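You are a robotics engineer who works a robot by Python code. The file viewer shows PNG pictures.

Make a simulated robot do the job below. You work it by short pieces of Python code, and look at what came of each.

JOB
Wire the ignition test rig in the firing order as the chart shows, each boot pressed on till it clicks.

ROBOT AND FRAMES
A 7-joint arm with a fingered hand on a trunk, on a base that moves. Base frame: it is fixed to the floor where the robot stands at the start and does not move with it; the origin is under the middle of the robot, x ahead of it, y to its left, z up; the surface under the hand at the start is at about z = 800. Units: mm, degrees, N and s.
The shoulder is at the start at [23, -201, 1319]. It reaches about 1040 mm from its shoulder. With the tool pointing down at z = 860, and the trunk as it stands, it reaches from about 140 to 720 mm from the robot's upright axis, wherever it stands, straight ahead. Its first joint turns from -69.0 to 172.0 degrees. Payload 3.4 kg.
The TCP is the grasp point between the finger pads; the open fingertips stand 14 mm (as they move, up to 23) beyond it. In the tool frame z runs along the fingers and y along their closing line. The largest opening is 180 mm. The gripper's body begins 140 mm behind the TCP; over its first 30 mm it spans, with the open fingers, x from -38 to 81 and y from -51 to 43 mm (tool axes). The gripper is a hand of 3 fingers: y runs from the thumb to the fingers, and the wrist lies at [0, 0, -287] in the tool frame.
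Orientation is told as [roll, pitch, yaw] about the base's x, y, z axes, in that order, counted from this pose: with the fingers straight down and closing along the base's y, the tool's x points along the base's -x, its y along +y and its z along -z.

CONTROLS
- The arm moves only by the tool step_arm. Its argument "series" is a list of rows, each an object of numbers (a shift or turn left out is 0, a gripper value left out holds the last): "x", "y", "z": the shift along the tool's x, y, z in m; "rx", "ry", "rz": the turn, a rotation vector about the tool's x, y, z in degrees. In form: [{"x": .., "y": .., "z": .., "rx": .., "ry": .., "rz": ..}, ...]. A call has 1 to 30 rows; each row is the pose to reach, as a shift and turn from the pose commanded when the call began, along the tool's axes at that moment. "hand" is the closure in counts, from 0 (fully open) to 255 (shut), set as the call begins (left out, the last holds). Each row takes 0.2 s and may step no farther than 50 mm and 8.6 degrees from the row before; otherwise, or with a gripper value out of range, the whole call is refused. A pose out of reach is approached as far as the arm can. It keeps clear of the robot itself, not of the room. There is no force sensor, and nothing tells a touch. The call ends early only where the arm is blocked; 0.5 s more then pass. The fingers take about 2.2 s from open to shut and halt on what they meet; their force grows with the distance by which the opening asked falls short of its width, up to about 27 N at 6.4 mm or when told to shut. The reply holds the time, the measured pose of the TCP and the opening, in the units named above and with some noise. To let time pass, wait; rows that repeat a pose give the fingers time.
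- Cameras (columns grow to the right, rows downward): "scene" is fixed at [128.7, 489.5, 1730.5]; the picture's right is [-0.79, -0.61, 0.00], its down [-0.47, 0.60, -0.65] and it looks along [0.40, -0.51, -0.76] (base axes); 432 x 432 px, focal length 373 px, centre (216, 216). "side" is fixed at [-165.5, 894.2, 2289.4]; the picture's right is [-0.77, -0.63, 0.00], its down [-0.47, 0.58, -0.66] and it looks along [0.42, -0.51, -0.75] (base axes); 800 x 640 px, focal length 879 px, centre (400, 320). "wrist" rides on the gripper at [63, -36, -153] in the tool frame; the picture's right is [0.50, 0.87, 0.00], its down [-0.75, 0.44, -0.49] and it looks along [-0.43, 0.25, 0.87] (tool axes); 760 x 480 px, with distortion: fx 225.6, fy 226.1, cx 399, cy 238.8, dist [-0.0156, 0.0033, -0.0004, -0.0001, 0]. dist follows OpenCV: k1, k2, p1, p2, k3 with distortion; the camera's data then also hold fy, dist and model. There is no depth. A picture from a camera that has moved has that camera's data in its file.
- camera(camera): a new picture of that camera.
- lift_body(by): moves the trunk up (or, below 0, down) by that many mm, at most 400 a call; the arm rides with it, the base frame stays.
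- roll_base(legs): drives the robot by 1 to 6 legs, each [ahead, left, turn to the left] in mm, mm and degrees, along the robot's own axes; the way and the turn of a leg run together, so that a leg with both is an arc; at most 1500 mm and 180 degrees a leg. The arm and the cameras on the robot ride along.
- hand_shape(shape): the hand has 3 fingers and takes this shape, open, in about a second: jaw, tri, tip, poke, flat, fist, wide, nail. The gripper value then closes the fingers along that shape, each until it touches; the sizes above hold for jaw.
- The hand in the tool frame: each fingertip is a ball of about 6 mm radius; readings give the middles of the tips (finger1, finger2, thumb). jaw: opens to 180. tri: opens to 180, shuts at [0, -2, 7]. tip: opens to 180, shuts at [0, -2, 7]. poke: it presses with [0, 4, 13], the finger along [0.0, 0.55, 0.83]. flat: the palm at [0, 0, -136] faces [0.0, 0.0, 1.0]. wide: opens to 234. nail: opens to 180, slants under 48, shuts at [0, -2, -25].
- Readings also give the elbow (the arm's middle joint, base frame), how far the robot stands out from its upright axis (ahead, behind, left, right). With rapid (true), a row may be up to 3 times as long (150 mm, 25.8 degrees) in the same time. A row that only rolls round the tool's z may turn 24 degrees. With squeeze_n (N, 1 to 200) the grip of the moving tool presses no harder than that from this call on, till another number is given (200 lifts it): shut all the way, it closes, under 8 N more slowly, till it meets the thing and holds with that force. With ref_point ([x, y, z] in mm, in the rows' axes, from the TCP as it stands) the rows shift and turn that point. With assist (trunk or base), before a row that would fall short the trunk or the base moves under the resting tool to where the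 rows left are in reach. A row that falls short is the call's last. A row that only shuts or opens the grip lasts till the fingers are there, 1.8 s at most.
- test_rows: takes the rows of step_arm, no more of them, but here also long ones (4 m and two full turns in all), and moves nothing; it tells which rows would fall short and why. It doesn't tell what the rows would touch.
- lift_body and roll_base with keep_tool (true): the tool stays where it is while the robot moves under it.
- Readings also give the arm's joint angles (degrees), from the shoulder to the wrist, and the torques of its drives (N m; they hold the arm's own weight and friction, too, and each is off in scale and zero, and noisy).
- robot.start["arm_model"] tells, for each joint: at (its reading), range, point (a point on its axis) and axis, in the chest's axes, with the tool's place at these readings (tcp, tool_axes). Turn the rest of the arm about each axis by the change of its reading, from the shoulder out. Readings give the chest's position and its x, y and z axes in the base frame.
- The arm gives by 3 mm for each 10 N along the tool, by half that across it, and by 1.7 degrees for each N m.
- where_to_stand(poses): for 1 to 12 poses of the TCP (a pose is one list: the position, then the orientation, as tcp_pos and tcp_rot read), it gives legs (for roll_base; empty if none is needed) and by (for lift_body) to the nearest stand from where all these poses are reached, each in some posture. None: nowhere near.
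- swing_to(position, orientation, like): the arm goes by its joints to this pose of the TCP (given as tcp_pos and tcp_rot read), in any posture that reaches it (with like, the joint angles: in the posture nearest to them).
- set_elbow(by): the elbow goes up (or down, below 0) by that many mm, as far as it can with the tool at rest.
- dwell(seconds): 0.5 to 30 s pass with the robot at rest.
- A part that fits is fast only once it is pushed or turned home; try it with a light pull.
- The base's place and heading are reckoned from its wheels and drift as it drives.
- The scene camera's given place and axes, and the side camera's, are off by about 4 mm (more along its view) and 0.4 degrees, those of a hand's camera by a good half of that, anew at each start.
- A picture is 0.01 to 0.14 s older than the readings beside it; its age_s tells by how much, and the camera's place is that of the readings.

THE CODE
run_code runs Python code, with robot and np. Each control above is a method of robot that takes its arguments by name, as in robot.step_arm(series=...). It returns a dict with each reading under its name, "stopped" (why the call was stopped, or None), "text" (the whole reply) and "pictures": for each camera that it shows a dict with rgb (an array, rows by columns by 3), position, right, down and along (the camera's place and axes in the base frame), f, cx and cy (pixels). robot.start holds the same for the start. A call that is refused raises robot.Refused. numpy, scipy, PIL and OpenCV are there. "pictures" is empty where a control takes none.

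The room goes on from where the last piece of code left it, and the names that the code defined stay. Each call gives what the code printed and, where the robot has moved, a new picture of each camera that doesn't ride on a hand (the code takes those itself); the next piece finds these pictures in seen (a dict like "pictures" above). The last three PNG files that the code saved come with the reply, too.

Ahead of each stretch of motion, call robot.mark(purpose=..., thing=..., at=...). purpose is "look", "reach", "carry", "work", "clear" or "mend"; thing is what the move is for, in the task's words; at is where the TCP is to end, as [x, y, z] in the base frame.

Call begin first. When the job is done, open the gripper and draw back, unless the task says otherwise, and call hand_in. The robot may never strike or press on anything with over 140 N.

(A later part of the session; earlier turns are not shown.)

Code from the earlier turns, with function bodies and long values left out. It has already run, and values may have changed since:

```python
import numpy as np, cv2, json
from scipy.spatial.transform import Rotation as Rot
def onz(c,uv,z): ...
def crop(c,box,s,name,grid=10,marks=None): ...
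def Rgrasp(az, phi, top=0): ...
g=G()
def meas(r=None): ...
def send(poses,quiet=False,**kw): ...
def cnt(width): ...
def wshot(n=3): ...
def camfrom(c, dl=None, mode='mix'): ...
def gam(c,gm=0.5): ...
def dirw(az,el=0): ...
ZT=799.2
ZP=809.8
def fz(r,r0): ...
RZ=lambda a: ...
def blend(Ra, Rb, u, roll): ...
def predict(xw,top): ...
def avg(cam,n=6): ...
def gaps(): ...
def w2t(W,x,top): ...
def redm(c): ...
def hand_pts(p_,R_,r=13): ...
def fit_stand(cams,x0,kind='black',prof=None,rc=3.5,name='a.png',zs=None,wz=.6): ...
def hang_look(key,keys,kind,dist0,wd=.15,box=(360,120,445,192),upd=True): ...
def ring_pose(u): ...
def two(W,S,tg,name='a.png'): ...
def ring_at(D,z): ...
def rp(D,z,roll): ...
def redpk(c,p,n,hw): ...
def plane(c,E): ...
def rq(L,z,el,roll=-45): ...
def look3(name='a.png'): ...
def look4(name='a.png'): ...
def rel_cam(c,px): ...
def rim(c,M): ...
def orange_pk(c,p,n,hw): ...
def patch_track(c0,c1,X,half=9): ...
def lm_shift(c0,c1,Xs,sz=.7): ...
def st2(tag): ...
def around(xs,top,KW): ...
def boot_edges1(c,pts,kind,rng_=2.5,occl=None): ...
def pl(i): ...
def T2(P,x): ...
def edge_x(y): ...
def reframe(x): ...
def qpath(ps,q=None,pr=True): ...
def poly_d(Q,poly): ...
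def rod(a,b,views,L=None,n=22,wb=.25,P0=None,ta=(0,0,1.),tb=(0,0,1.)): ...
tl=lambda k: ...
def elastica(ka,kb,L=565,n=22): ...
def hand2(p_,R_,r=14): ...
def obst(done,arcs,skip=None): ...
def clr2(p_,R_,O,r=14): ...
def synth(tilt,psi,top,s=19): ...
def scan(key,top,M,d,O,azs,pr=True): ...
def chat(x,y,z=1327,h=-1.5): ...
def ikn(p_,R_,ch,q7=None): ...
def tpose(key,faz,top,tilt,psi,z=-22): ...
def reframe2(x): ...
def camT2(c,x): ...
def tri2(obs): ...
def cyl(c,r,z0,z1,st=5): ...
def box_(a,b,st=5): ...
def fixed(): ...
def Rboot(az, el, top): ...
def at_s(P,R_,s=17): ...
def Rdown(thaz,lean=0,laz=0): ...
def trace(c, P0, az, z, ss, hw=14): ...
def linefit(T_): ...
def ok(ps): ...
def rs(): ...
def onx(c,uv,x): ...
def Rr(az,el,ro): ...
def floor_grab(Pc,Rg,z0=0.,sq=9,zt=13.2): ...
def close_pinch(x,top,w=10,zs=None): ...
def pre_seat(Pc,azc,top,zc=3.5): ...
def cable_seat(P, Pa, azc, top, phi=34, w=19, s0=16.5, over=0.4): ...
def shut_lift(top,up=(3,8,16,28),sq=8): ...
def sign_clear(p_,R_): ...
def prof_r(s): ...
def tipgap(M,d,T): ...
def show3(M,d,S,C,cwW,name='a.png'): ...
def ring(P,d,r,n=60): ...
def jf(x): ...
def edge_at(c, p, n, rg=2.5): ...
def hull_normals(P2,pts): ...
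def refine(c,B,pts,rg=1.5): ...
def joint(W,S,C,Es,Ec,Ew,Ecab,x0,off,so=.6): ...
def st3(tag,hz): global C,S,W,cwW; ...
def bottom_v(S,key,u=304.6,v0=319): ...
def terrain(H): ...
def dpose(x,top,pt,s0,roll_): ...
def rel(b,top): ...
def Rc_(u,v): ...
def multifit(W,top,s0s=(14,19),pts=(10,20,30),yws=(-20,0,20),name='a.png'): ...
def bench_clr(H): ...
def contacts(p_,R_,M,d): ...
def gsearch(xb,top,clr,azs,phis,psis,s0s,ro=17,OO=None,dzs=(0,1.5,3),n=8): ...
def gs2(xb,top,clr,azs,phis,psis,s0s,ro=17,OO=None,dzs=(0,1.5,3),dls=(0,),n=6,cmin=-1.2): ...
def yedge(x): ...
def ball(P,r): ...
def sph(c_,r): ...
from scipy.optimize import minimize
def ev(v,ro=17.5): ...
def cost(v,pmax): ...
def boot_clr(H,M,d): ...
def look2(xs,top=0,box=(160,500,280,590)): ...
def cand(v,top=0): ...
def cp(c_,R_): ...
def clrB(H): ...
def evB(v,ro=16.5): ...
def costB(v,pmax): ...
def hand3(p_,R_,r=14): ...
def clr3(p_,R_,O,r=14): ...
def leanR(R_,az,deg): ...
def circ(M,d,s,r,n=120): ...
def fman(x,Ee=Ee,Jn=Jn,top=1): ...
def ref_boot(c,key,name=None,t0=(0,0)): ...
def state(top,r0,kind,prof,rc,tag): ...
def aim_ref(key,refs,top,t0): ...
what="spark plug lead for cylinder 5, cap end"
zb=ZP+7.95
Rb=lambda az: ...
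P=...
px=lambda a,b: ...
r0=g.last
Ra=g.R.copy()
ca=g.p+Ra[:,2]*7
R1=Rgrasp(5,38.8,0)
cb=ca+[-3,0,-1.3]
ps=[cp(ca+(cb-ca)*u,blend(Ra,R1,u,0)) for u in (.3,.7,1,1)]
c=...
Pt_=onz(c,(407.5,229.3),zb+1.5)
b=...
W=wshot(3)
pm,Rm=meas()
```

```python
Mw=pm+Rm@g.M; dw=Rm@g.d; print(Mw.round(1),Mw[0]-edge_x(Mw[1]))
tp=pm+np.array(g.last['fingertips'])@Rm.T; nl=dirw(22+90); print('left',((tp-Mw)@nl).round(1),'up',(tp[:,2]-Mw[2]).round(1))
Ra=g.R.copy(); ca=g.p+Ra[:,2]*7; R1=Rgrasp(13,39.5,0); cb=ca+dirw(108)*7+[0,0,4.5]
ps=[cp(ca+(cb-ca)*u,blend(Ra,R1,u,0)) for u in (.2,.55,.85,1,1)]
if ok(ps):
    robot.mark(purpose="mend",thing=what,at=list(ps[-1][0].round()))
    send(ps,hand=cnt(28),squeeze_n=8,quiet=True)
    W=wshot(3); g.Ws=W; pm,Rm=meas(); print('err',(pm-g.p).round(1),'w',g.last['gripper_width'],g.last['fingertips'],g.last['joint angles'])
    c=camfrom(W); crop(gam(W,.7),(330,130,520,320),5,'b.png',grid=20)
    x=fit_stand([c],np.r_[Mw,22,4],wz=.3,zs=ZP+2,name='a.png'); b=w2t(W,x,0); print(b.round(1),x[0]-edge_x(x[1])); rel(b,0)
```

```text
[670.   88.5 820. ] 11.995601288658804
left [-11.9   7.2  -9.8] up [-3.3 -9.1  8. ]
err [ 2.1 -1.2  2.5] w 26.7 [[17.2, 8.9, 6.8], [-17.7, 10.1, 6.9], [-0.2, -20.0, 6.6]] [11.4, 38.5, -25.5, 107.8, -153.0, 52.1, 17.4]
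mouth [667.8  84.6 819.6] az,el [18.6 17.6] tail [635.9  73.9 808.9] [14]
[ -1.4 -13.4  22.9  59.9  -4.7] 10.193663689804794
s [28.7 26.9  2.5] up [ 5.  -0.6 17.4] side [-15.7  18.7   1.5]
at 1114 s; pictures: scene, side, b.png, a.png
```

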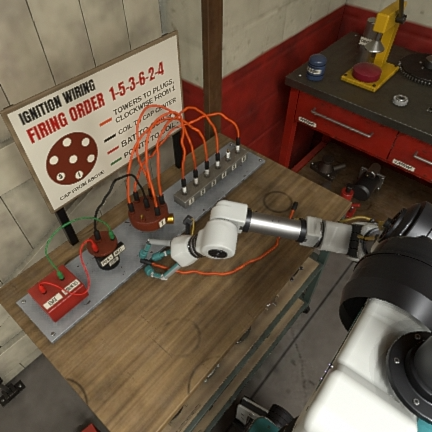

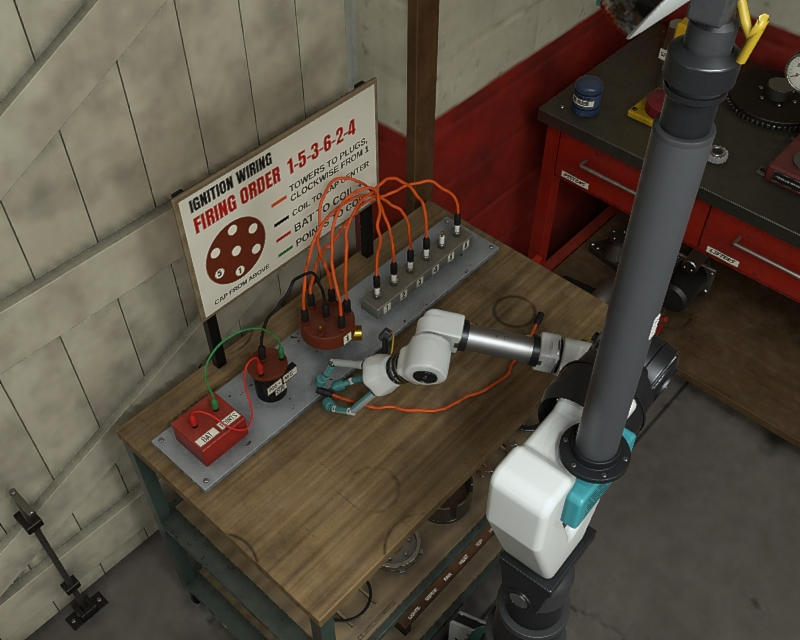

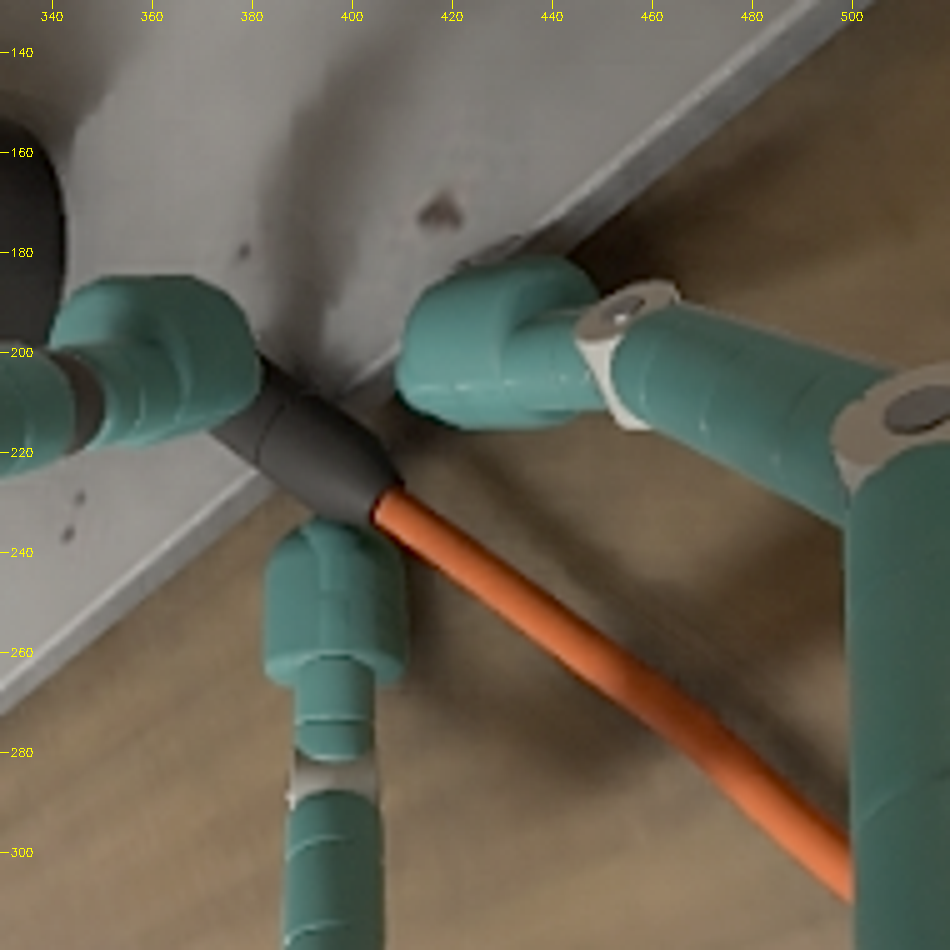

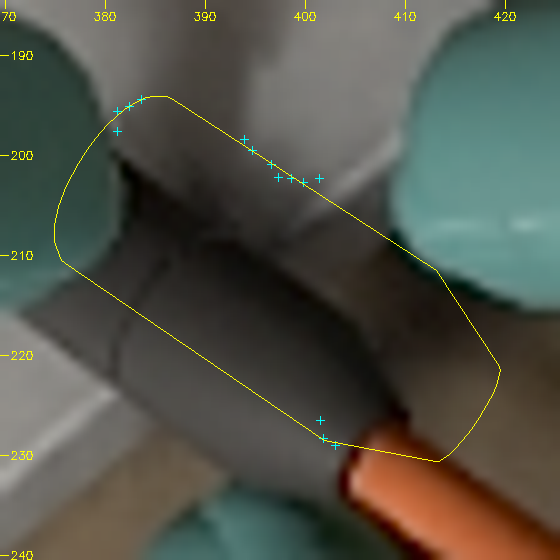

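```python
c=camfrom(W,mode='meas'); cS=c
for zo in (0,1.5,3):
    a_=np.array([onz(c,px(*u),ZP+zo) for u in [(812,3),(700,92),(560,207),(395,348),(245,482),(3,690)]]); b_=np.array([onz(c,px(*u),ZT+zo) for u in [(878,0),(585,240),(270,497),(3,714)]])
    print(zo,(a_[:,0]-edge_x(a_[:,1])).round(1),a_[:,1].round(),(b_[:,0]-edge_x(b_[:,1])).round(1))
for zt in (ZP+4,ZP+7):
    Pt_=onz(c,(408,231),zt); x=fit_stand([c],np.r_[Pt_+dirw(21,8)*35.3,21,8],wz=.15,zs=ZP+3,name='a.png'); b=predict(x,0); print(b.round(1),x[0]-edge_x(x[1])); rel(b,0)
tp=pm+np.array(g.last['fingertips'])@Rm.T; print((tp[:,2]-ZP).round(1),(tp[:,0]-edge_x(tp[:,1])).round(1))
S=avg('side',8); crop(gam(S,.7),(305,355,385,425),13,'c.png',grid=0)
```

```text
0 [2.4 3.  3.4 3.2 2.1 1.4] [ -6.  10.  33.  67. 106. 195.] [2.4 2.1 2.  2. ]
1.5 [1.5 2.1 2.5 2.4 1.3 0.6] [ -6.  10.  33.  66. 105. 193.] [1.6 1.4 1.2 1.3]
3 [ 0.7  1.3  1.7  1.6  0.5 -0.3] [ -6.   9.  32.  65. 104. 191.] [0.8 0.6 0.5 0.5]
mouth [669.7  91.6 820.2] az,el [20.6  7.8] tail [636.9  79.3 815.4] [23]
[ -8.6 -14.6  25.3  50.   -6.7] 11.281046857926754
s [32.7 29.5  8.8] up [ 2.1 -3.6 18.6] side [-22.   12.3  -4.9]
mouth [669.6  91.7 820.2] az,el [20.8  7.5] tail [636.9  79.2 815.6] [24]
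[ -8.6 -14.6  25.3  49.7  -6.9] 11.263072573970703
s [32.8 29.4  8.9] up [ 2.  -3.7 18.6] side [-22.   12.3  -4.8]
[ 5.2  4.5 26.9] [ -7.5 -20.4   4.6]
at 1114 s; pictures: a.png, c.png
```

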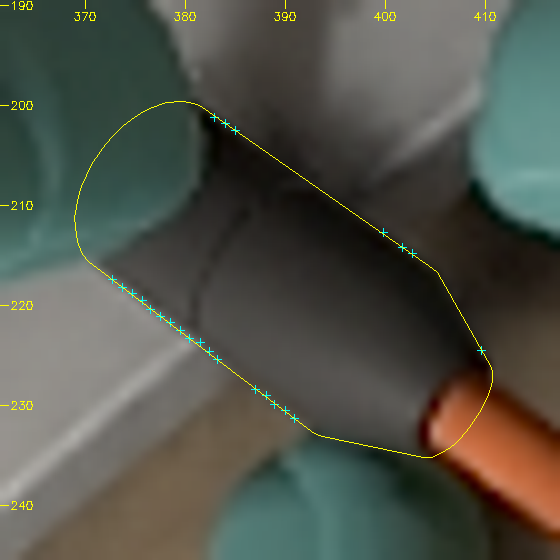

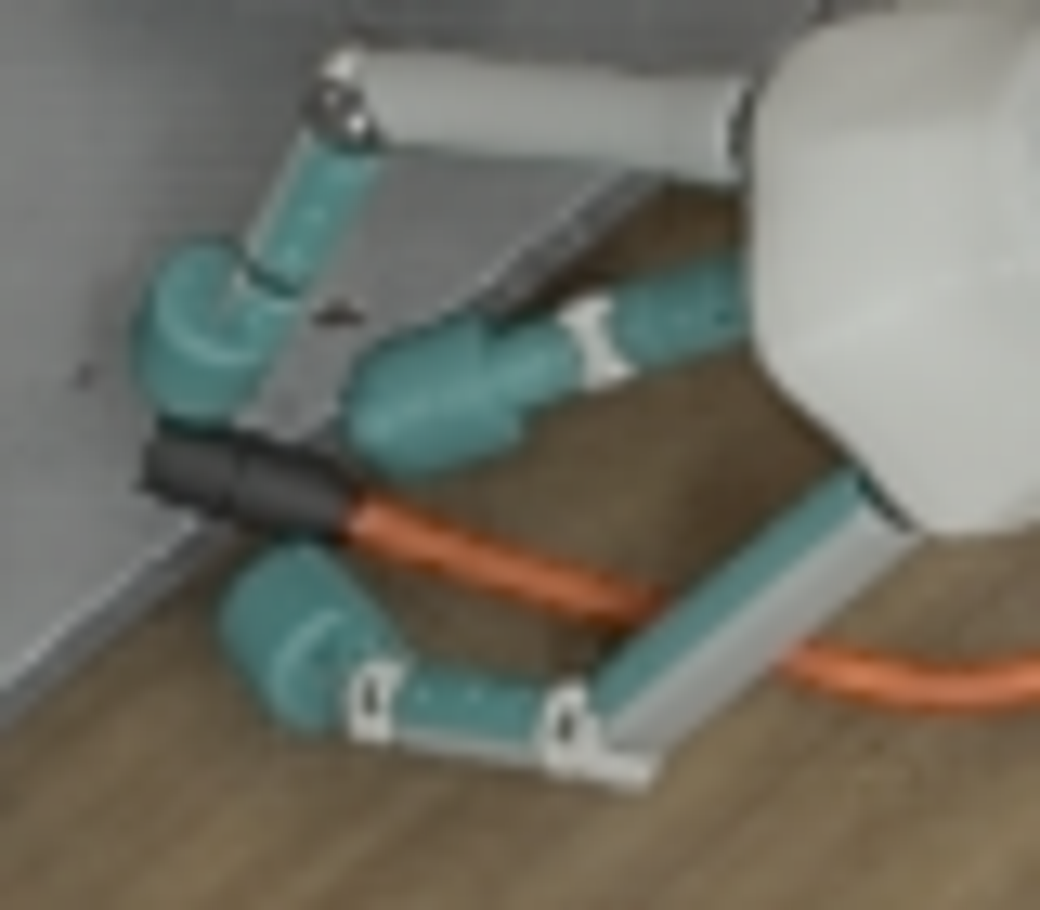

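```python
xb=x.copy(); xb[4]=6; xb[2]=819.9; M,d=xb[:3],dirw(xb[3],xb[4])
def clrP(H,zo=1.5,eo=2.2):
    dx=np.clip(edge_x(H[:,1])+eo-H[:,0],0,None); dz=np.clip(H[:,2]-ZP-zo,0,None)
    return np.minimum(H[:,2]-ZT-zo,np.hypot(dx,dz))-H[:,3]
def evP(v,ro=17,top=0):
    p_,R_=cand(v,top); H=np.vstack([hand_pts(p_,R_,ro),hand_pts(p_,R_,14)]); H=H[H[:,2]<ZT+45]; c=clrP(H); ct=contacts(p_,R_,M,d)
    if ct is None: return None
    return c.min(),ct,np.degrees(np.arccos(R_[:,2]@d)),H[c.argmin()]
def costP(v,pmax):
    e=evP(v)
    if e is None: return 1e3
    c,ct,pt,_=e
    return ct[2].max()+30*max(0,.3-c)+3*max(0,pt-pmax)+6*max(0,5-ct[1].min())+6*max(0,ct[1].max()-23.5)+6*max(0,ct[0].max()-17)+3*max(0,8-v[0])+3*max(0,38-v[1])
for pmax in (45,50):
    for az,psi in ((12,1),(15,-15),(15,15),(25,-20),(25,20)):
        v0=np.array([az,pmax-7,psi,16,1.5,0.1])
        r=minimize(costP,v0,args=(pmax,),method='Nelder-Mead',options=dict(maxfev=300,initial_simplex=v0+np.vstack([np.zeros(6),np.diag([6,3,6,1,1,1])])))
        e=evP(r.x); p1,R_=cand(r.x,0); ct_=contacts(p1,R_,M,d)
        tpw=np.array([p1+R_@(dirw(a)*rr+[0,0,7]) for a,rr in zip((30,150,270),ct_[0])])-M; ang=np.degrees(np.arctan2(tpw@np.cross(dirw(xb[3]-90),d),tpw@dirw(xb[3]-90)))%360
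        print(pmax,r.x.round(1),round(r.fun,1),'clr',round(e[0],1),e[1][0].round(1),e[1][1].round(),e[1][2].round(),round(e[2]),'ang',ang.round(),int(e[3][4]))
```

```text
45 [13.4 38.   6.7 16.4 -0.1  0.5] 134.1 clr 0.3 [14.2 13.2 17. ] [24. 18.  5.] [133. 126. 101.] 44 ang [331. 199.  73.] 0
45 [ 14.2  38.6 -16.   16.5   2.3   0.5] 152.8 clr 0.3 [13. 16. 15.] [20. 23.  6.] [153. 107. 101.] 45 ang [  1. 208. 101.] 1
45 [12.5 38.2  4.  17.2 -0.3  1.6] 134.1 clr 0.3 [13.  14.2 17. ] [24. 20.  6.] [133. 133.  95.] 45 ang [335. 203.  70.] 0
45 [ 16.6  38.8 -16.9  15.4   2.3   1.3] 150.9 clr 0.3 [12. 17. 15.] [18. 23.  5.] [151. 110.  99.] 45 ang [  2. 211. 101.] 1
45 [13.6 38.8  8.7 17.2  0.3  3. ] 140.9 clr 0.3 [12.  15.8 15.2] [24. 19.  7.] [139. 139.  82.] 45 ang [337. 198.  59.] 0
50 [11.6 38.4  3.6 17.  -0.2  1.5] 133.9 clr 0.3 [13.  14.2 17. ] [24. 19.  5.] [133. 133.  95.] 45 ang [336. 203.  70.] 0
50 [ 8.7 38.  -8.7 17.7  0.6  1. ] 139.8 clr 0.3 [13.2 14.5 17. ] [24. 22.  6.] [139. 122.  99.] 45 ang [348. 209.  87.] 0
50 [13.4 38.   5.8 17.3 -0.3  1.4] 135.4 clr 0.3 [13.2 14.2 17. ] [24. 20.  6.] [132. 132.  96.] 45 ang [333. 201.  69.] 0
50 [ 12.5  40.6 -12.9  17.6   0.9  -1.3] 146.3 clr 0.3 [15. 13. 17.] [23. 23.  5.] [146.  99. 115.] 47 ang [351. 205. 106.] 1
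50 [21.6 43.  11.2 18.6 -0.3  3.7] 141.3 clr 0.3 [10.5 16.8 17. ] [24. 23.  6.] [140. 140.  80.] 49 ang [338. 197.  57.] 0
at 1114 s; pictures: none, as the robot has not moved
```

```python
v=[13,40,-14,17.2,1.4,-.8]; e=evP(v); print(round(e[0],1),e[1][0],e[1][1].round(),e[1][2].round())
pN,RN=cand(v,0); cN=pN+RN[:,2]*7; c_m=pm+Rm[:,2]*7; ca=g.p+g.R[:,2]*7; print((cN-c_m).round(1)); cb=cN+(ca-c_m)*.5; Ra=g.R.copy()
ps=[cp(ca+(cb-ca)*u+[0,0,h_],blend(Ra,RN,w_,0)) for u,w_,h_ in ((.25,.45,1),(.6,.85,1.2),(.9,1,.7),(1,1,0),(1,1,0))]
if ok(ps):
    robot.mark(purpose="reach",thing=what,at=list(ps[-1][0].round()))
    send(ps,hand=cnt(23.5),quiet=True)
    W=wshot(3); g.Ws=W; pm,Rm=meas(); print('err',(pm-g.p).round(1),'w',g.last['gripper_width'],g.last['fingertips'],g.last['joint angles'])
    c=camfrom(W,mode='meas'); crop(gam(W,.7),(330,130,520,320),5,'b.png',grid=20)
    x=fit_stand([c],xb,wz=.15,zs=ZP+2.5,name='a.png'); b=predict(x,0); print(b.round(1),x[0]-edge_x(x[1]))
def angs_w(x):
    pm,Rm=meas(); M,d=x[:3],dirw(x[3],x[4]); t=pm+np.array(g.last['fingertips'])@Rm.T-M; la=dirw(x[3]-90); up=np.cross(la,d)
    print('s',(-t@d).round(1),'right',(t@la).round(1),'up',(t@up).round(1),'ang',(np.degrees(np.arctan2(t@up,t@la))%360).round(),'dist',np.hypot(t@la,t@up).round(1))
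angs_w(x)
```

```text
0.2 [14.5  13.75 16.25] [22. 23.  5.] [149. 100. 110.]
[ 4.2  8.6 -2.1]
err [-0.5 -0.7  2.4] w 22.3 [[15.4, 8.9, 7.3], [-15.2, 8.6, 7.9], [0.5, -18.6, 8.0]] [15.6, 40.1, -30.8, 107.5, -153.9, 53.0, 8.2]
mouth [673.1  91.2 819.9] az,el [19.7  9.8] tail [640.3  79.5 813.9] [30]
[  3.8 -14.1  23.6  52.9   5.2] 14.731744191325447
s [27.  29.1  6.1] right [ 14.1 -16.   -5.1] up [ 1.4 -3.8 14.5] ang [  6. 193. 109.] dist [14.2 16.4 15.4]
at 1116 s; pictures: scene, side, b.png, a.png
```

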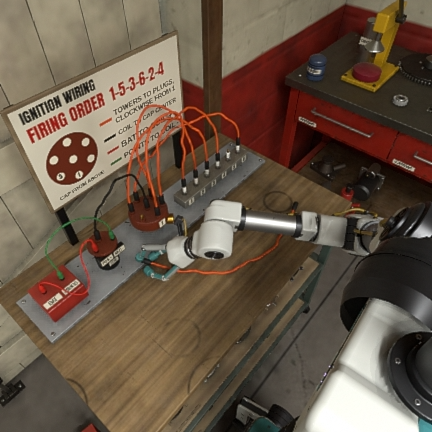

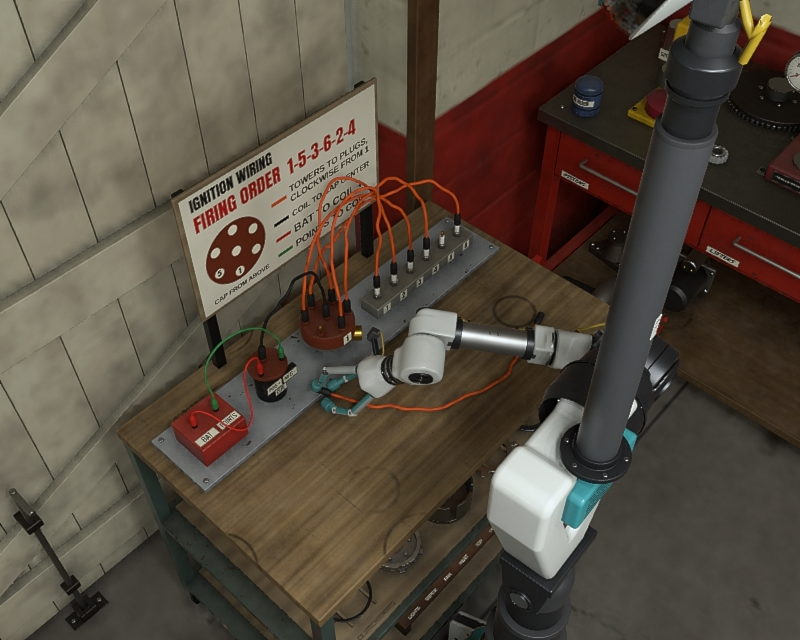

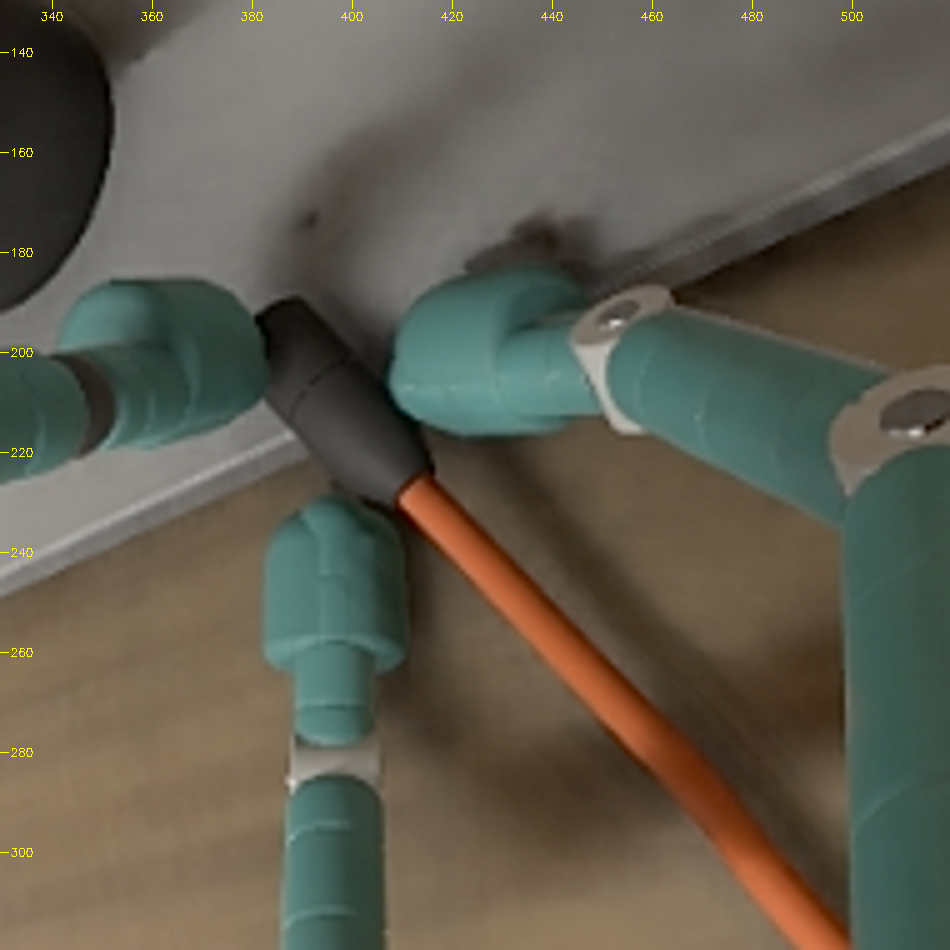

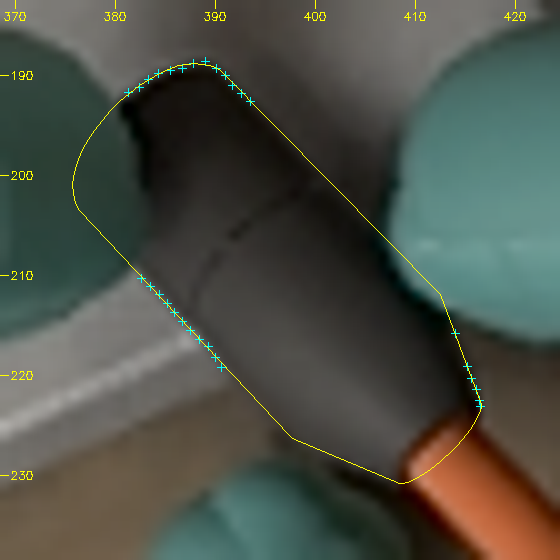

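```python
xb0=x.copy(); xb=np.array([673.3,91.3,ZP+.7+7.95,19.7,0.]); M,d=xb[:3],dirw(xb[3],xb[4])
_clrP=clrP
def clrP(H,zo=.7,eo=2.5): return _clrP(H,zo,eo)
def costP(v,pmax):
    e=evP(v)
    if e is None: return 1e3
    c,ct,pt,_=e
    return ct[2].max()+30*max(0,.3-c)+3*max(0,pt-pmax)+6*max(0,5-ct[1].min())+6*max(0,ct[1].min()-8)+6*max(0,ct[1].max()-23)+6*max(0,ct[0].max()-16)+3*max(0,10-v[0])+3*max(0,38-v[1])
for pmax in (40,46):
    for az,psi in ((13,-14),(20,-24),(28,-30)):
        v0=np.array([az,pmax-1,psi,16,1.,0.1])
        r=minimize(costP,v0,args=(pmax,),method='Nelder-Mead',options=dict(maxfev=350,initial_simplex=v0+np.vstack([np.zeros(6),np.diag([6,3,6,1,1,1])])))
        e=evP(r.x); p1,R_=cand(r.x,0); ct_=e[1]
        tpw=np.array([p1+R_@(dirw(a)*rr+[0,0,7]) for a,rr in zip((30,150,270),ct_[0])])-M; ang=np.degrees(np.arctan2(tpw@np.cross(dirw(xb[3]-90),d),tpw@dirw(xb[3]-90)))%360
        print(pmax,r.x.round(1),round(r.fun,1),'clr',round(e[0],1),e[1][0].round(1),e[1][1].round(),e[1][2].round(),round(e[2]),'ang',ang.round(),int(e[3][4]),(p1+R_[:,2]*7-(pm+Rm[:,2]*7)).round(1))
```

```text
40 [ 16.7  39.9 -17.6  15.    1.1   1.3] 137.5 clr 0.3 [11.8 16.  15.5] [17. 22.  5.] [138. 116. 106.] 40 ang [356. 219. 103.] 1 [ 8.1 -1.2 -0.9]
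40 [ 20.8  40.  -17.7  15.4   1.1   0.2] 138.4 clr 0.3 [12.8 15.5 14.8] [17. 23.  6.] [138. 107. 115.] 40 ang [356. 217. 110.] 1 [ 7.3 -0.4 -1. ]
40 [ 23.4  39.9 -17.6  14.4   1.1   0.4] 137.1 clr 0.3 [12.5 16.  14.8] [15. 23.  6.] [137. 108. 115.] 40 ang [356. 219. 111.] 1 [ 8.3 -0.2 -0.9]
46 [ 15.9  41.2 -18.6  15.8   0.9   1.4] 136.0 clr 0.3 [11.8 16.  16. ] [18. 23.  5.] [136. 116. 108.] 41 ang [356. 220. 104.] 0 [ 7.3 -1.6 -1.2]
46 [ 15.2  41.7 -18.9  16.2   0.8   0.6] 137.4 clr 0.3 [12.5 15.2 16. ] [19. 23.  6.] [137. 111. 112.] 42 ang [356. 218. 107.] 1 [ 6.7 -1.  -1.3]
46 [ 22.2  41.9 -19.5  14.4   0.9   0.4] 135.9 clr 0.3 [12.5 16.  15.2] [15. 23.  5.] [136. 107. 118.] 42 ang [356. 220. 114.] 1 [ 8.3 -0.2 -1.2]
at 1116 s; pictures: none, as the robot has not moved
```

```python
v=[17,41,-18.5,15.8,.9,.6]; pN,RN=cand(v,0); cN=pN+RN[:,2]*7; c_m=pm+Rm[:,2]*7; ca=g.p+g.R[:,2]*7; print((cN-c_m).round(1)); cb=ca+(cN-c_m)+[-.5,0,0]; Ra=g.R.copy()
ps=[cp(ca+(cb-ca)*u+[0,0,h_],blend(Ra,RN,w_,0)) for u,w_,h_ in ((.05,.2,.6),(.4,.6,1.2),(.8,1,1),(1,1,0),(1,1,0))]
if ok(ps):
    robot.mark(purpose="reach",thing=what,at=list(ps[-1][0].round()))
    r0=g.last; send(ps,hand=cnt(27),quiet=True)
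    W=wshot(3); g.Ws=W; pm,Rm=meas(); print('err',(pm-g.p).round(1),'w',g.last['gripper_width'],g.last['fingertips'],g.last['joint angles'],fz(g.last,r0).round(1))
    c=camfrom(W,mode='meas'); crop(gam(W,.7),(330,130,520,320),5,'b.png',grid=20)
    x=fit_stand([c],xb0,wz=.15,zs=ZP+2,name='a.png'); b=predict(x,0); print(b.round(1),x[0]-edge_x(x[1])); angs_w(x)
    tp=pm+np.array(g.last['fingertips'])@Rm.T; print((tp[:,2]-ZP).round(1),(tp[:,0]-edge_x(tp[:,1])).round(1))
```

```text
[ 7.1 -0.8 -1.2]
err [-3.6 -1.   5.5] w 24.9 [[12.0, 10.2, 5.9], [-16.4, 10.0, 7.7], [0.9, -19.8, 7.9]] [19.2, 42.8, -34.1, 104.7, -147.3, 50.4, -0.3] [-6.9  2.   1.5]
mouth [673.3  91.7 821.2] az,el [20.3  7.5] tail [640.5  79.5 816.6] [40]
[  3.2 -12.3  21.8  50.7  11.6] 14.933872419309182
s [25.2 29.6  3.4] right [ 14.2 -13.   -4.8] up [ 1.  -5.9 14.9] ang [  4. 204. 108.] dist [14.2 14.3 15.6]
[ 9.1  1.7 25.7] [ -1.2 -16.7   8. ]
at 1117 s; pictures: scene, side, b.png, a.png
```

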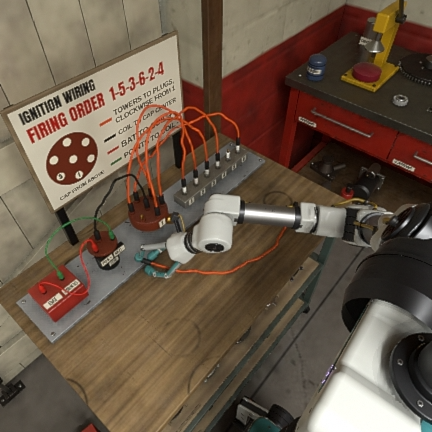

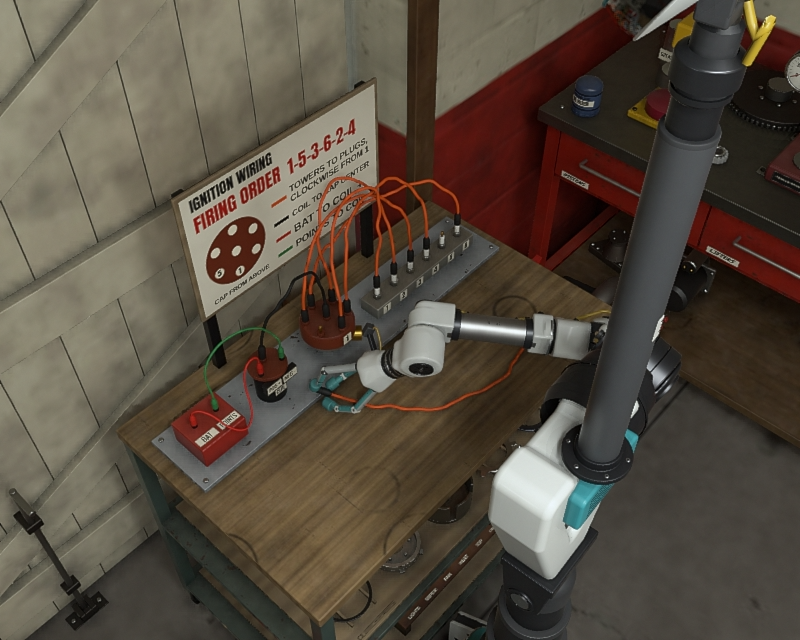

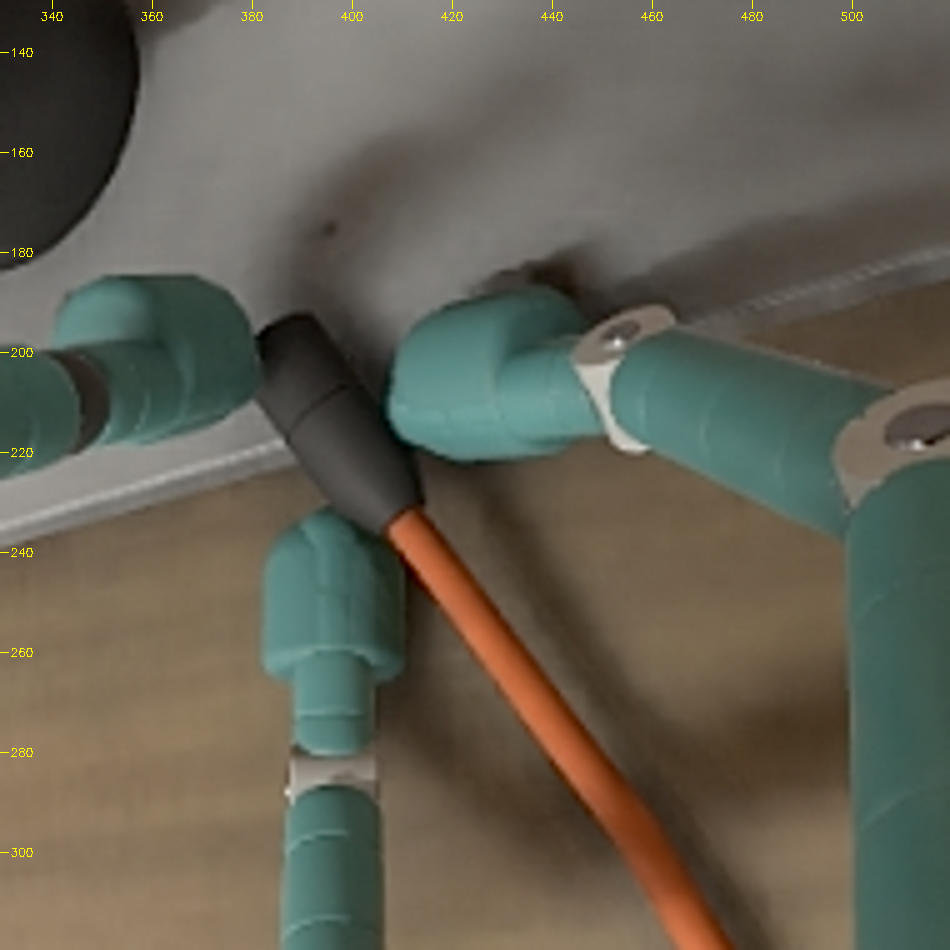

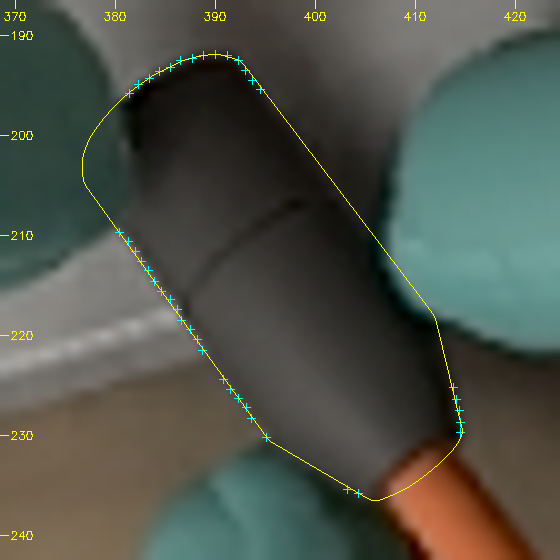

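```python
xb0=x.copy(); Mh=np.array([x[0],x[1],0]); mh=dirw(x[3]); la=dirw(x[3]-90)
RN=Rgrasp(18,45,0)@RZ(-21); f1t=dirw(30)*17+[0,0,7]
F1=Mh-mh*18.3+la*14.6+[0,0,ZP+9.0]; pN=F1-RN@f1t
tt=np.array([pN+RN@(dirw(a)*17+[0,0,7]) for a in (30,150,270)]); print('s',(-(tt-Mh)@mh).round(1),'right',((tt-Mh)@la).round(1),'z',(tt[:,2]-ZP).round(1),(pN+RN[:,2]*7-pm-Rm[:,2]*7).round(1))
Ra=g.R.copy(); ca=g.p+Ra[:,2]*7; cb=pN+RN[:,2]*7+[0,.6,0]
ps=[cp(ca+[-2.5,0,5.5],blend(Ra,RN,.4,0)),cp(cb+[-2,0,3],RN),cp(cb+[0,0,2.5],RN)]
if ok(ps):
    robot.mark(purpose="mend",thing=what,at=list(pN.round()))
    send(ps,quiet=True); r0=g.last; print('free err',(meas()[0]-g.p).round(1),g.last['fingertips'])
    e_=meas()[0]-g.p
    send([cp(cb-e_*[1,1,1]+[0,0,z],RN) for z in (.5,-.7,-1.2)],hand=cnt(22.5),quiet=True)
    W=wshot(3); g.Ws=W; pm,Rm=meas(); print('err',(pm-g.p).round(1),'w',g.last['gripper_width'],g.last['fingertips'],g.last['joint angles'],fz(g.last,r0).round(1))
    c=camfrom(W,mode='meas'); crop(gam(W,.7),(330,130,520,320),5,'b.png',grid=20); x0=xb0.copy(); x0[2]-=1; x0[4]=3
    x=fit_stand([c],x0,wz=.15,zs=ZP+2,name='a.png'); b=predict(x,0); print(b.round(1),x[0]-edge_x(x[1])); angs_w(x)
    tp=pm+np.array(g.last['fingertips'])@Rm.T; print((tp[:,2]-ZP).round(1),(tp[:,0]-edge_x(tp[:,1])).round(1))
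```

```text
s [18.3 24.6  4.3] right [ 14.6 -13.2  -7.7] z [ 9.   1.5 22.1] [ 2.9  3.2 -1.7]
free err [ 3.1 -0.9  0.4] [[17.8, 10.5, 6.9], [-16.4, 10.0, 7.7], [0.9, -19.8, 7.9]]
err [ 0.4 -2.1  2.3] w 22.3 [[14.5, 8.7, 6.8], [-14.8, 8.6, 8.1], [0.0, -17.9, 7.2]] [22.7, 42.8, -36.2, 103.6, -143.9, 54.2, -4.3] [-0.1 -0.5  1.4]
mouth [671.1  90.2 820.1] az,el [20.2  6.7] tail [638.2  78.1 815.9] [29]
[ 6.6 -9.4 18.7 52.9 15.4] 12.83931357754443
s [18.7 25.7  1.9] right [ 13.4 -14.2  -9.2] up [ 1.4 -5.6 12.6] ang [  6. 201. 126.] dist [13.5 15.3 15.6]
[ 9.5  1.7 22.6] [  2.1 -15.9   5.7]
at 1119 s; pictures: scene, side, b.png, a.png
```

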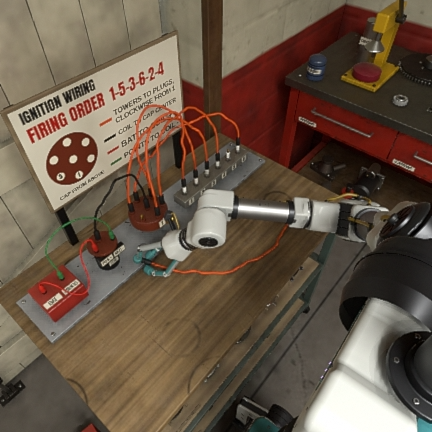

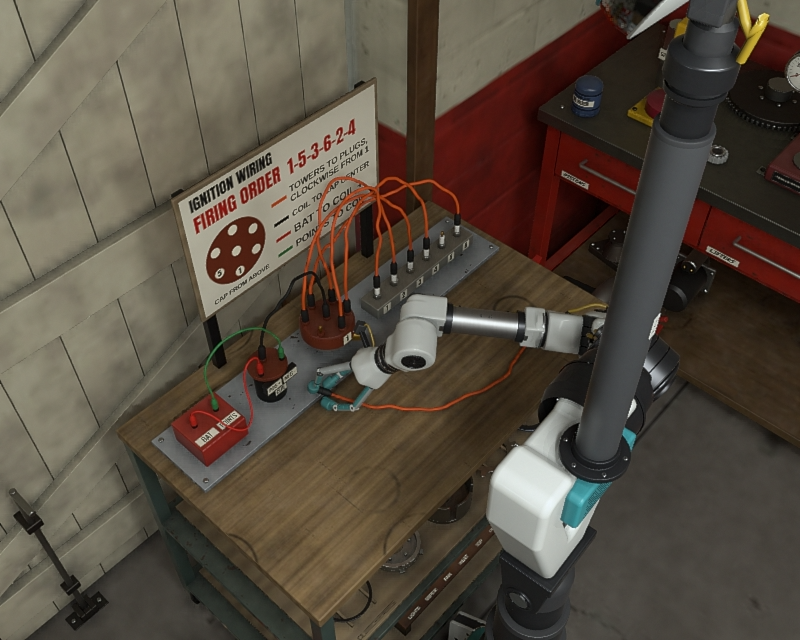

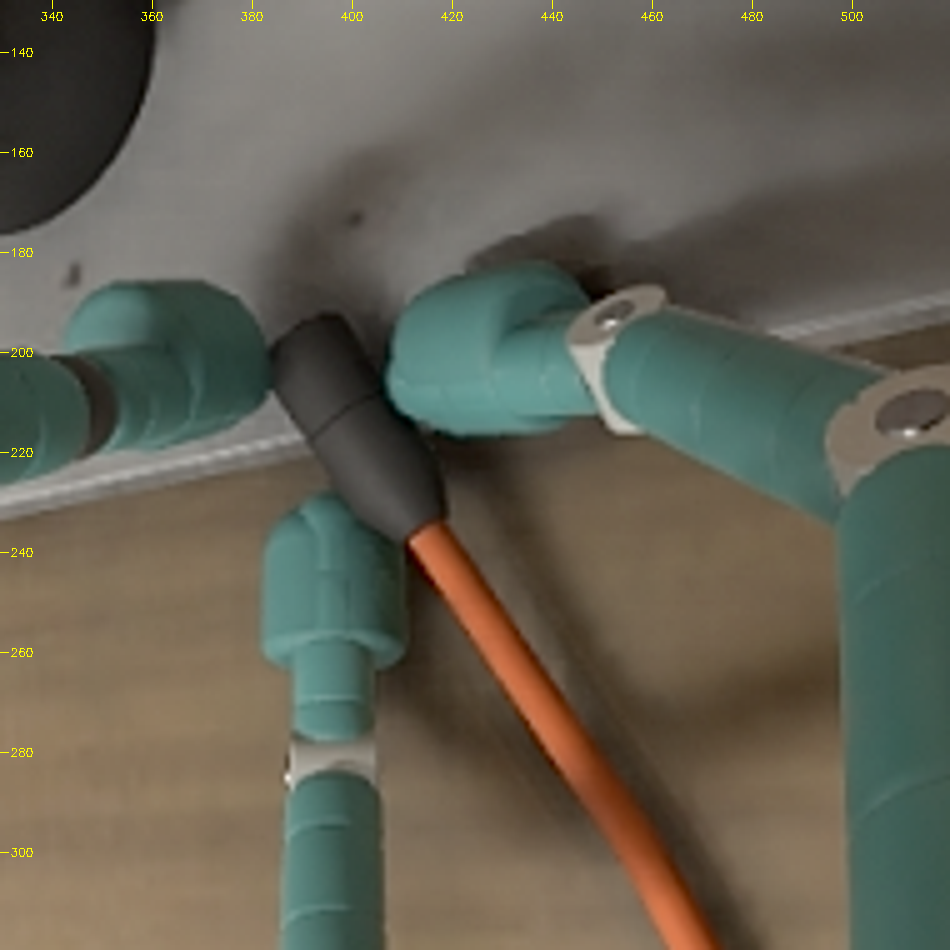

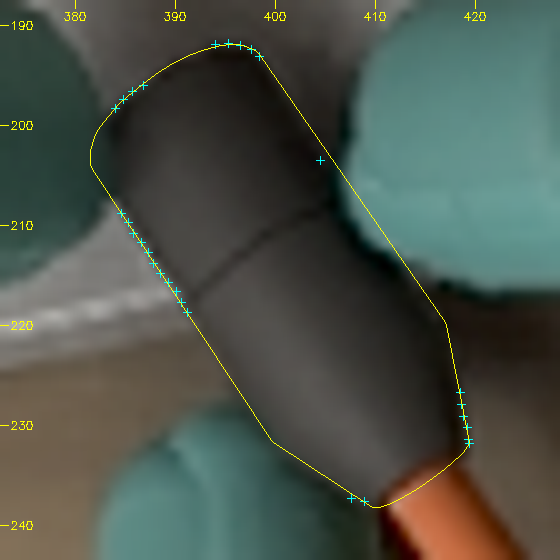

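```python
xb0=x.copy(); Ra=g.R.copy(); ca=g.p+Ra[:,2]*7
cb=ca+la*2.8-mh*.8+[0,0,-1.6]
ps=[cp(ca+la*1.6+[0,0,1.],Ra),cp(ca+la*2.8-mh*.8+[0,0,.3],Ra),cp(cb,Ra),cp(cb,Ra)]
def lookP(x0,zs=ZP+2):
    global W,c,pm,Rm,b
    W=wshot(3); g.Ws=W; pm,Rm=meas(); print('err',(pm-g.p).round(1),'w',g.last['gripper_width'],g.last['fingertips'],fz(g.last,r0).round(1))
    c=camfrom(W,mode='meas'); crop(gam(W,.7),(330,130,520,320),5,'b.png',grid=20)
    x=fit_stand([c],x0,wz=.15,zs=zs,name='a.png'); b=predict(x,g.top); print(b.round(1),round(float(x[0]-edge_x(x[1])),1)); angs_w(x)
    tp=pm+np.array(g.last['fingertips'])@Rm.T; print((tp[:,2]-ZP).round(1),(tp[:,0]-edge_x(tp[:,1])).round(1)); return x
if ok(ps):
    robot.mark(purpose="mend",thing=what,at=list(ps[-1][0].round()))
    send(ps,quiet=True); x0=xb0.copy(); x0[2]-=.5; x0[4]=3; x=lookP(x0)
```

```text
err [ 1.5 -1.   2.9] w 22.4 [[14.8, 7.2, 6.9], [-14.8, 8.6, 8.1], [0.0, -17.9, 7.2]] [0.  0.8 2.5]
mouth [672.8  90.2 818.9] az,el [19.2  5. ] tail [639.6  78.7 815.8] [34]
[  5.3 -10.5  19.5  50.7  16. ] 14.6
s [18.2 26.7  3.4] right [ 15.1 -12.2  -7.5] up [ 1.9 -6.1 12.9] ang [  7. 206. 120.] dist [15.2 13.6 14.9]
[ 9.4  0.7 21.6] [  4.6 -14.4   7.2]
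at 1121 s; pictures: scene, side, b.png, a.png
```

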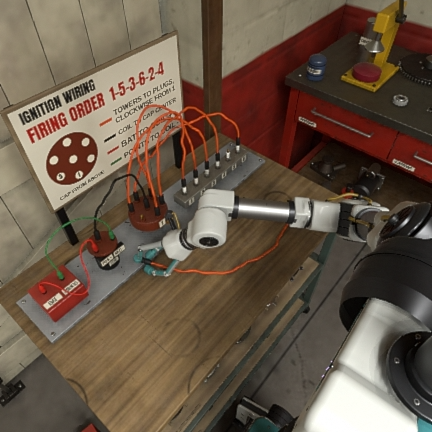

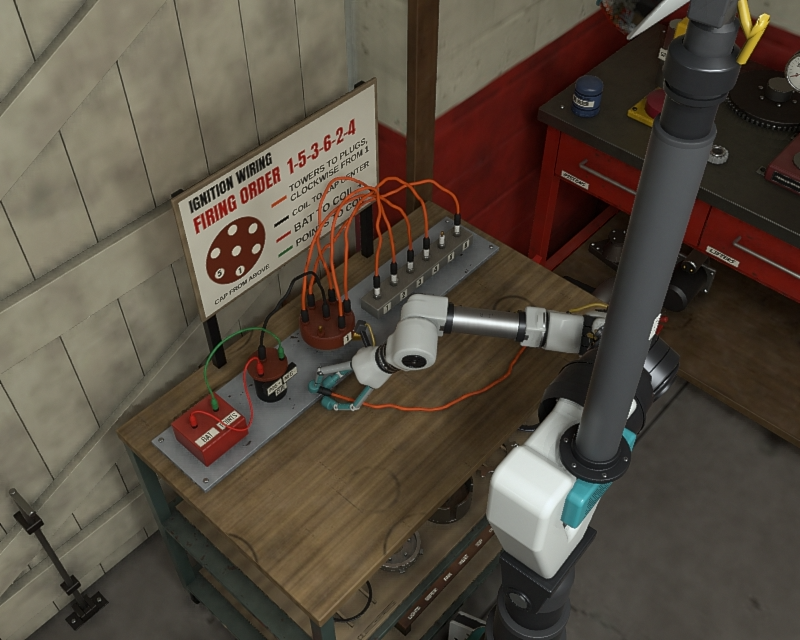

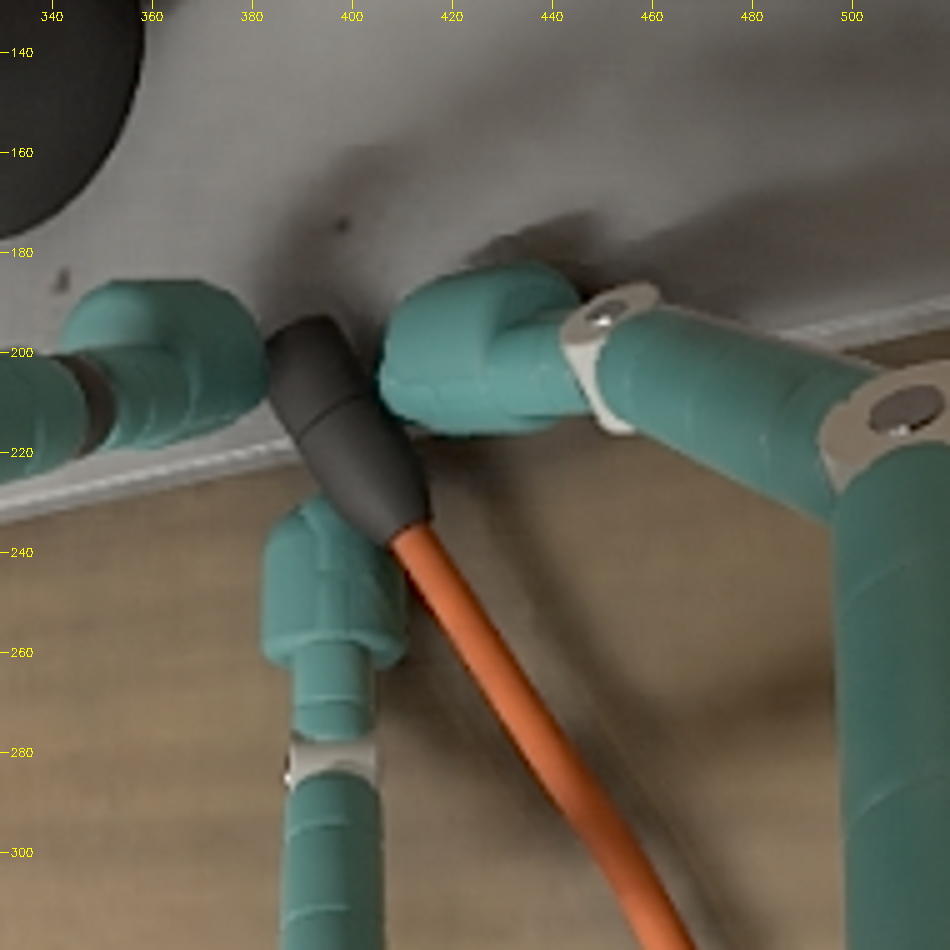

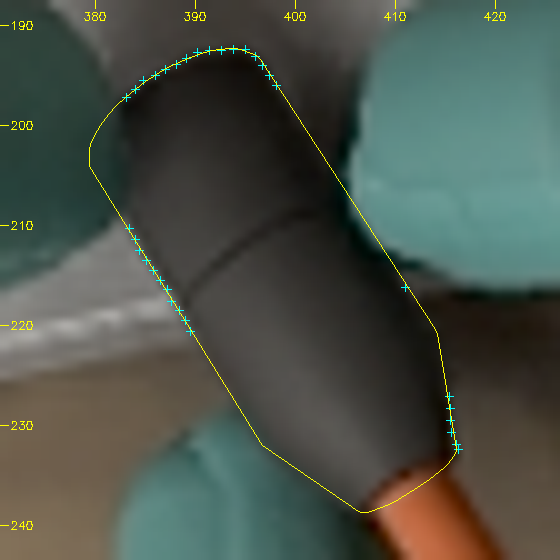

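```python
g.bx=b.copy(); pf,Rp=g.p.copy(),g.R
robot.mark(purpose="reach",thing=what,at=list((pf+[0,0,22]).round()))
send([(pf,Rp),(pf,Rp),(pf+[0,0,.8],Rp)],hand=cnt(13),squeeze_n=12,quiet=True); print('shut w',g.last['gripper_width'],g.last['fingertips'])
send([(pf+[0,0,z],Rp) for z in (3,7,13,22)],quiet=True)
W=wshot(3); multifit(W,0,(13,18),(22,34,46),(4,16)); print(gaps(),g.last['gripper_width'],g.last['fingertips']); rel(g.bx,0); crop(gam(W,.7),(330,130,520,320),5,'b.png',grid=0)
```

```text
shut w 16.7 [[12.5, 6.3, 7.0], [-10.2, 3.6, 6.0], [0.1, -11.5, 6.2]]
[(25, [7.5, -8.8, 19.7, 42.8, 17.2]), (23, [7.7, -9.0, 19.3, 44.1, 17.8]), (23, [7.3, -8.5, 20.1, 41.4, 16.5])]
mouth [ 7.3  -8.51 20.17] pitch,yaw [41.3 16.5] n 31 6 rms 0.2 s [17.4 23.7 10.2] dist [10.8 11.2 12.3] under [-5. 28.]
[157.  79. 124.] 15.3 [[12.5, 6.3, 7.0], [-10.0, 5.9, 6.8], [0.1, -11.5, 6.2]]
s [17.4 23.7 10.2] up [-4.9  0.7 12.2] side [-9.7 11.2  1.6]
at 1123 s; pictures: scene, side, a.png, b.png
```

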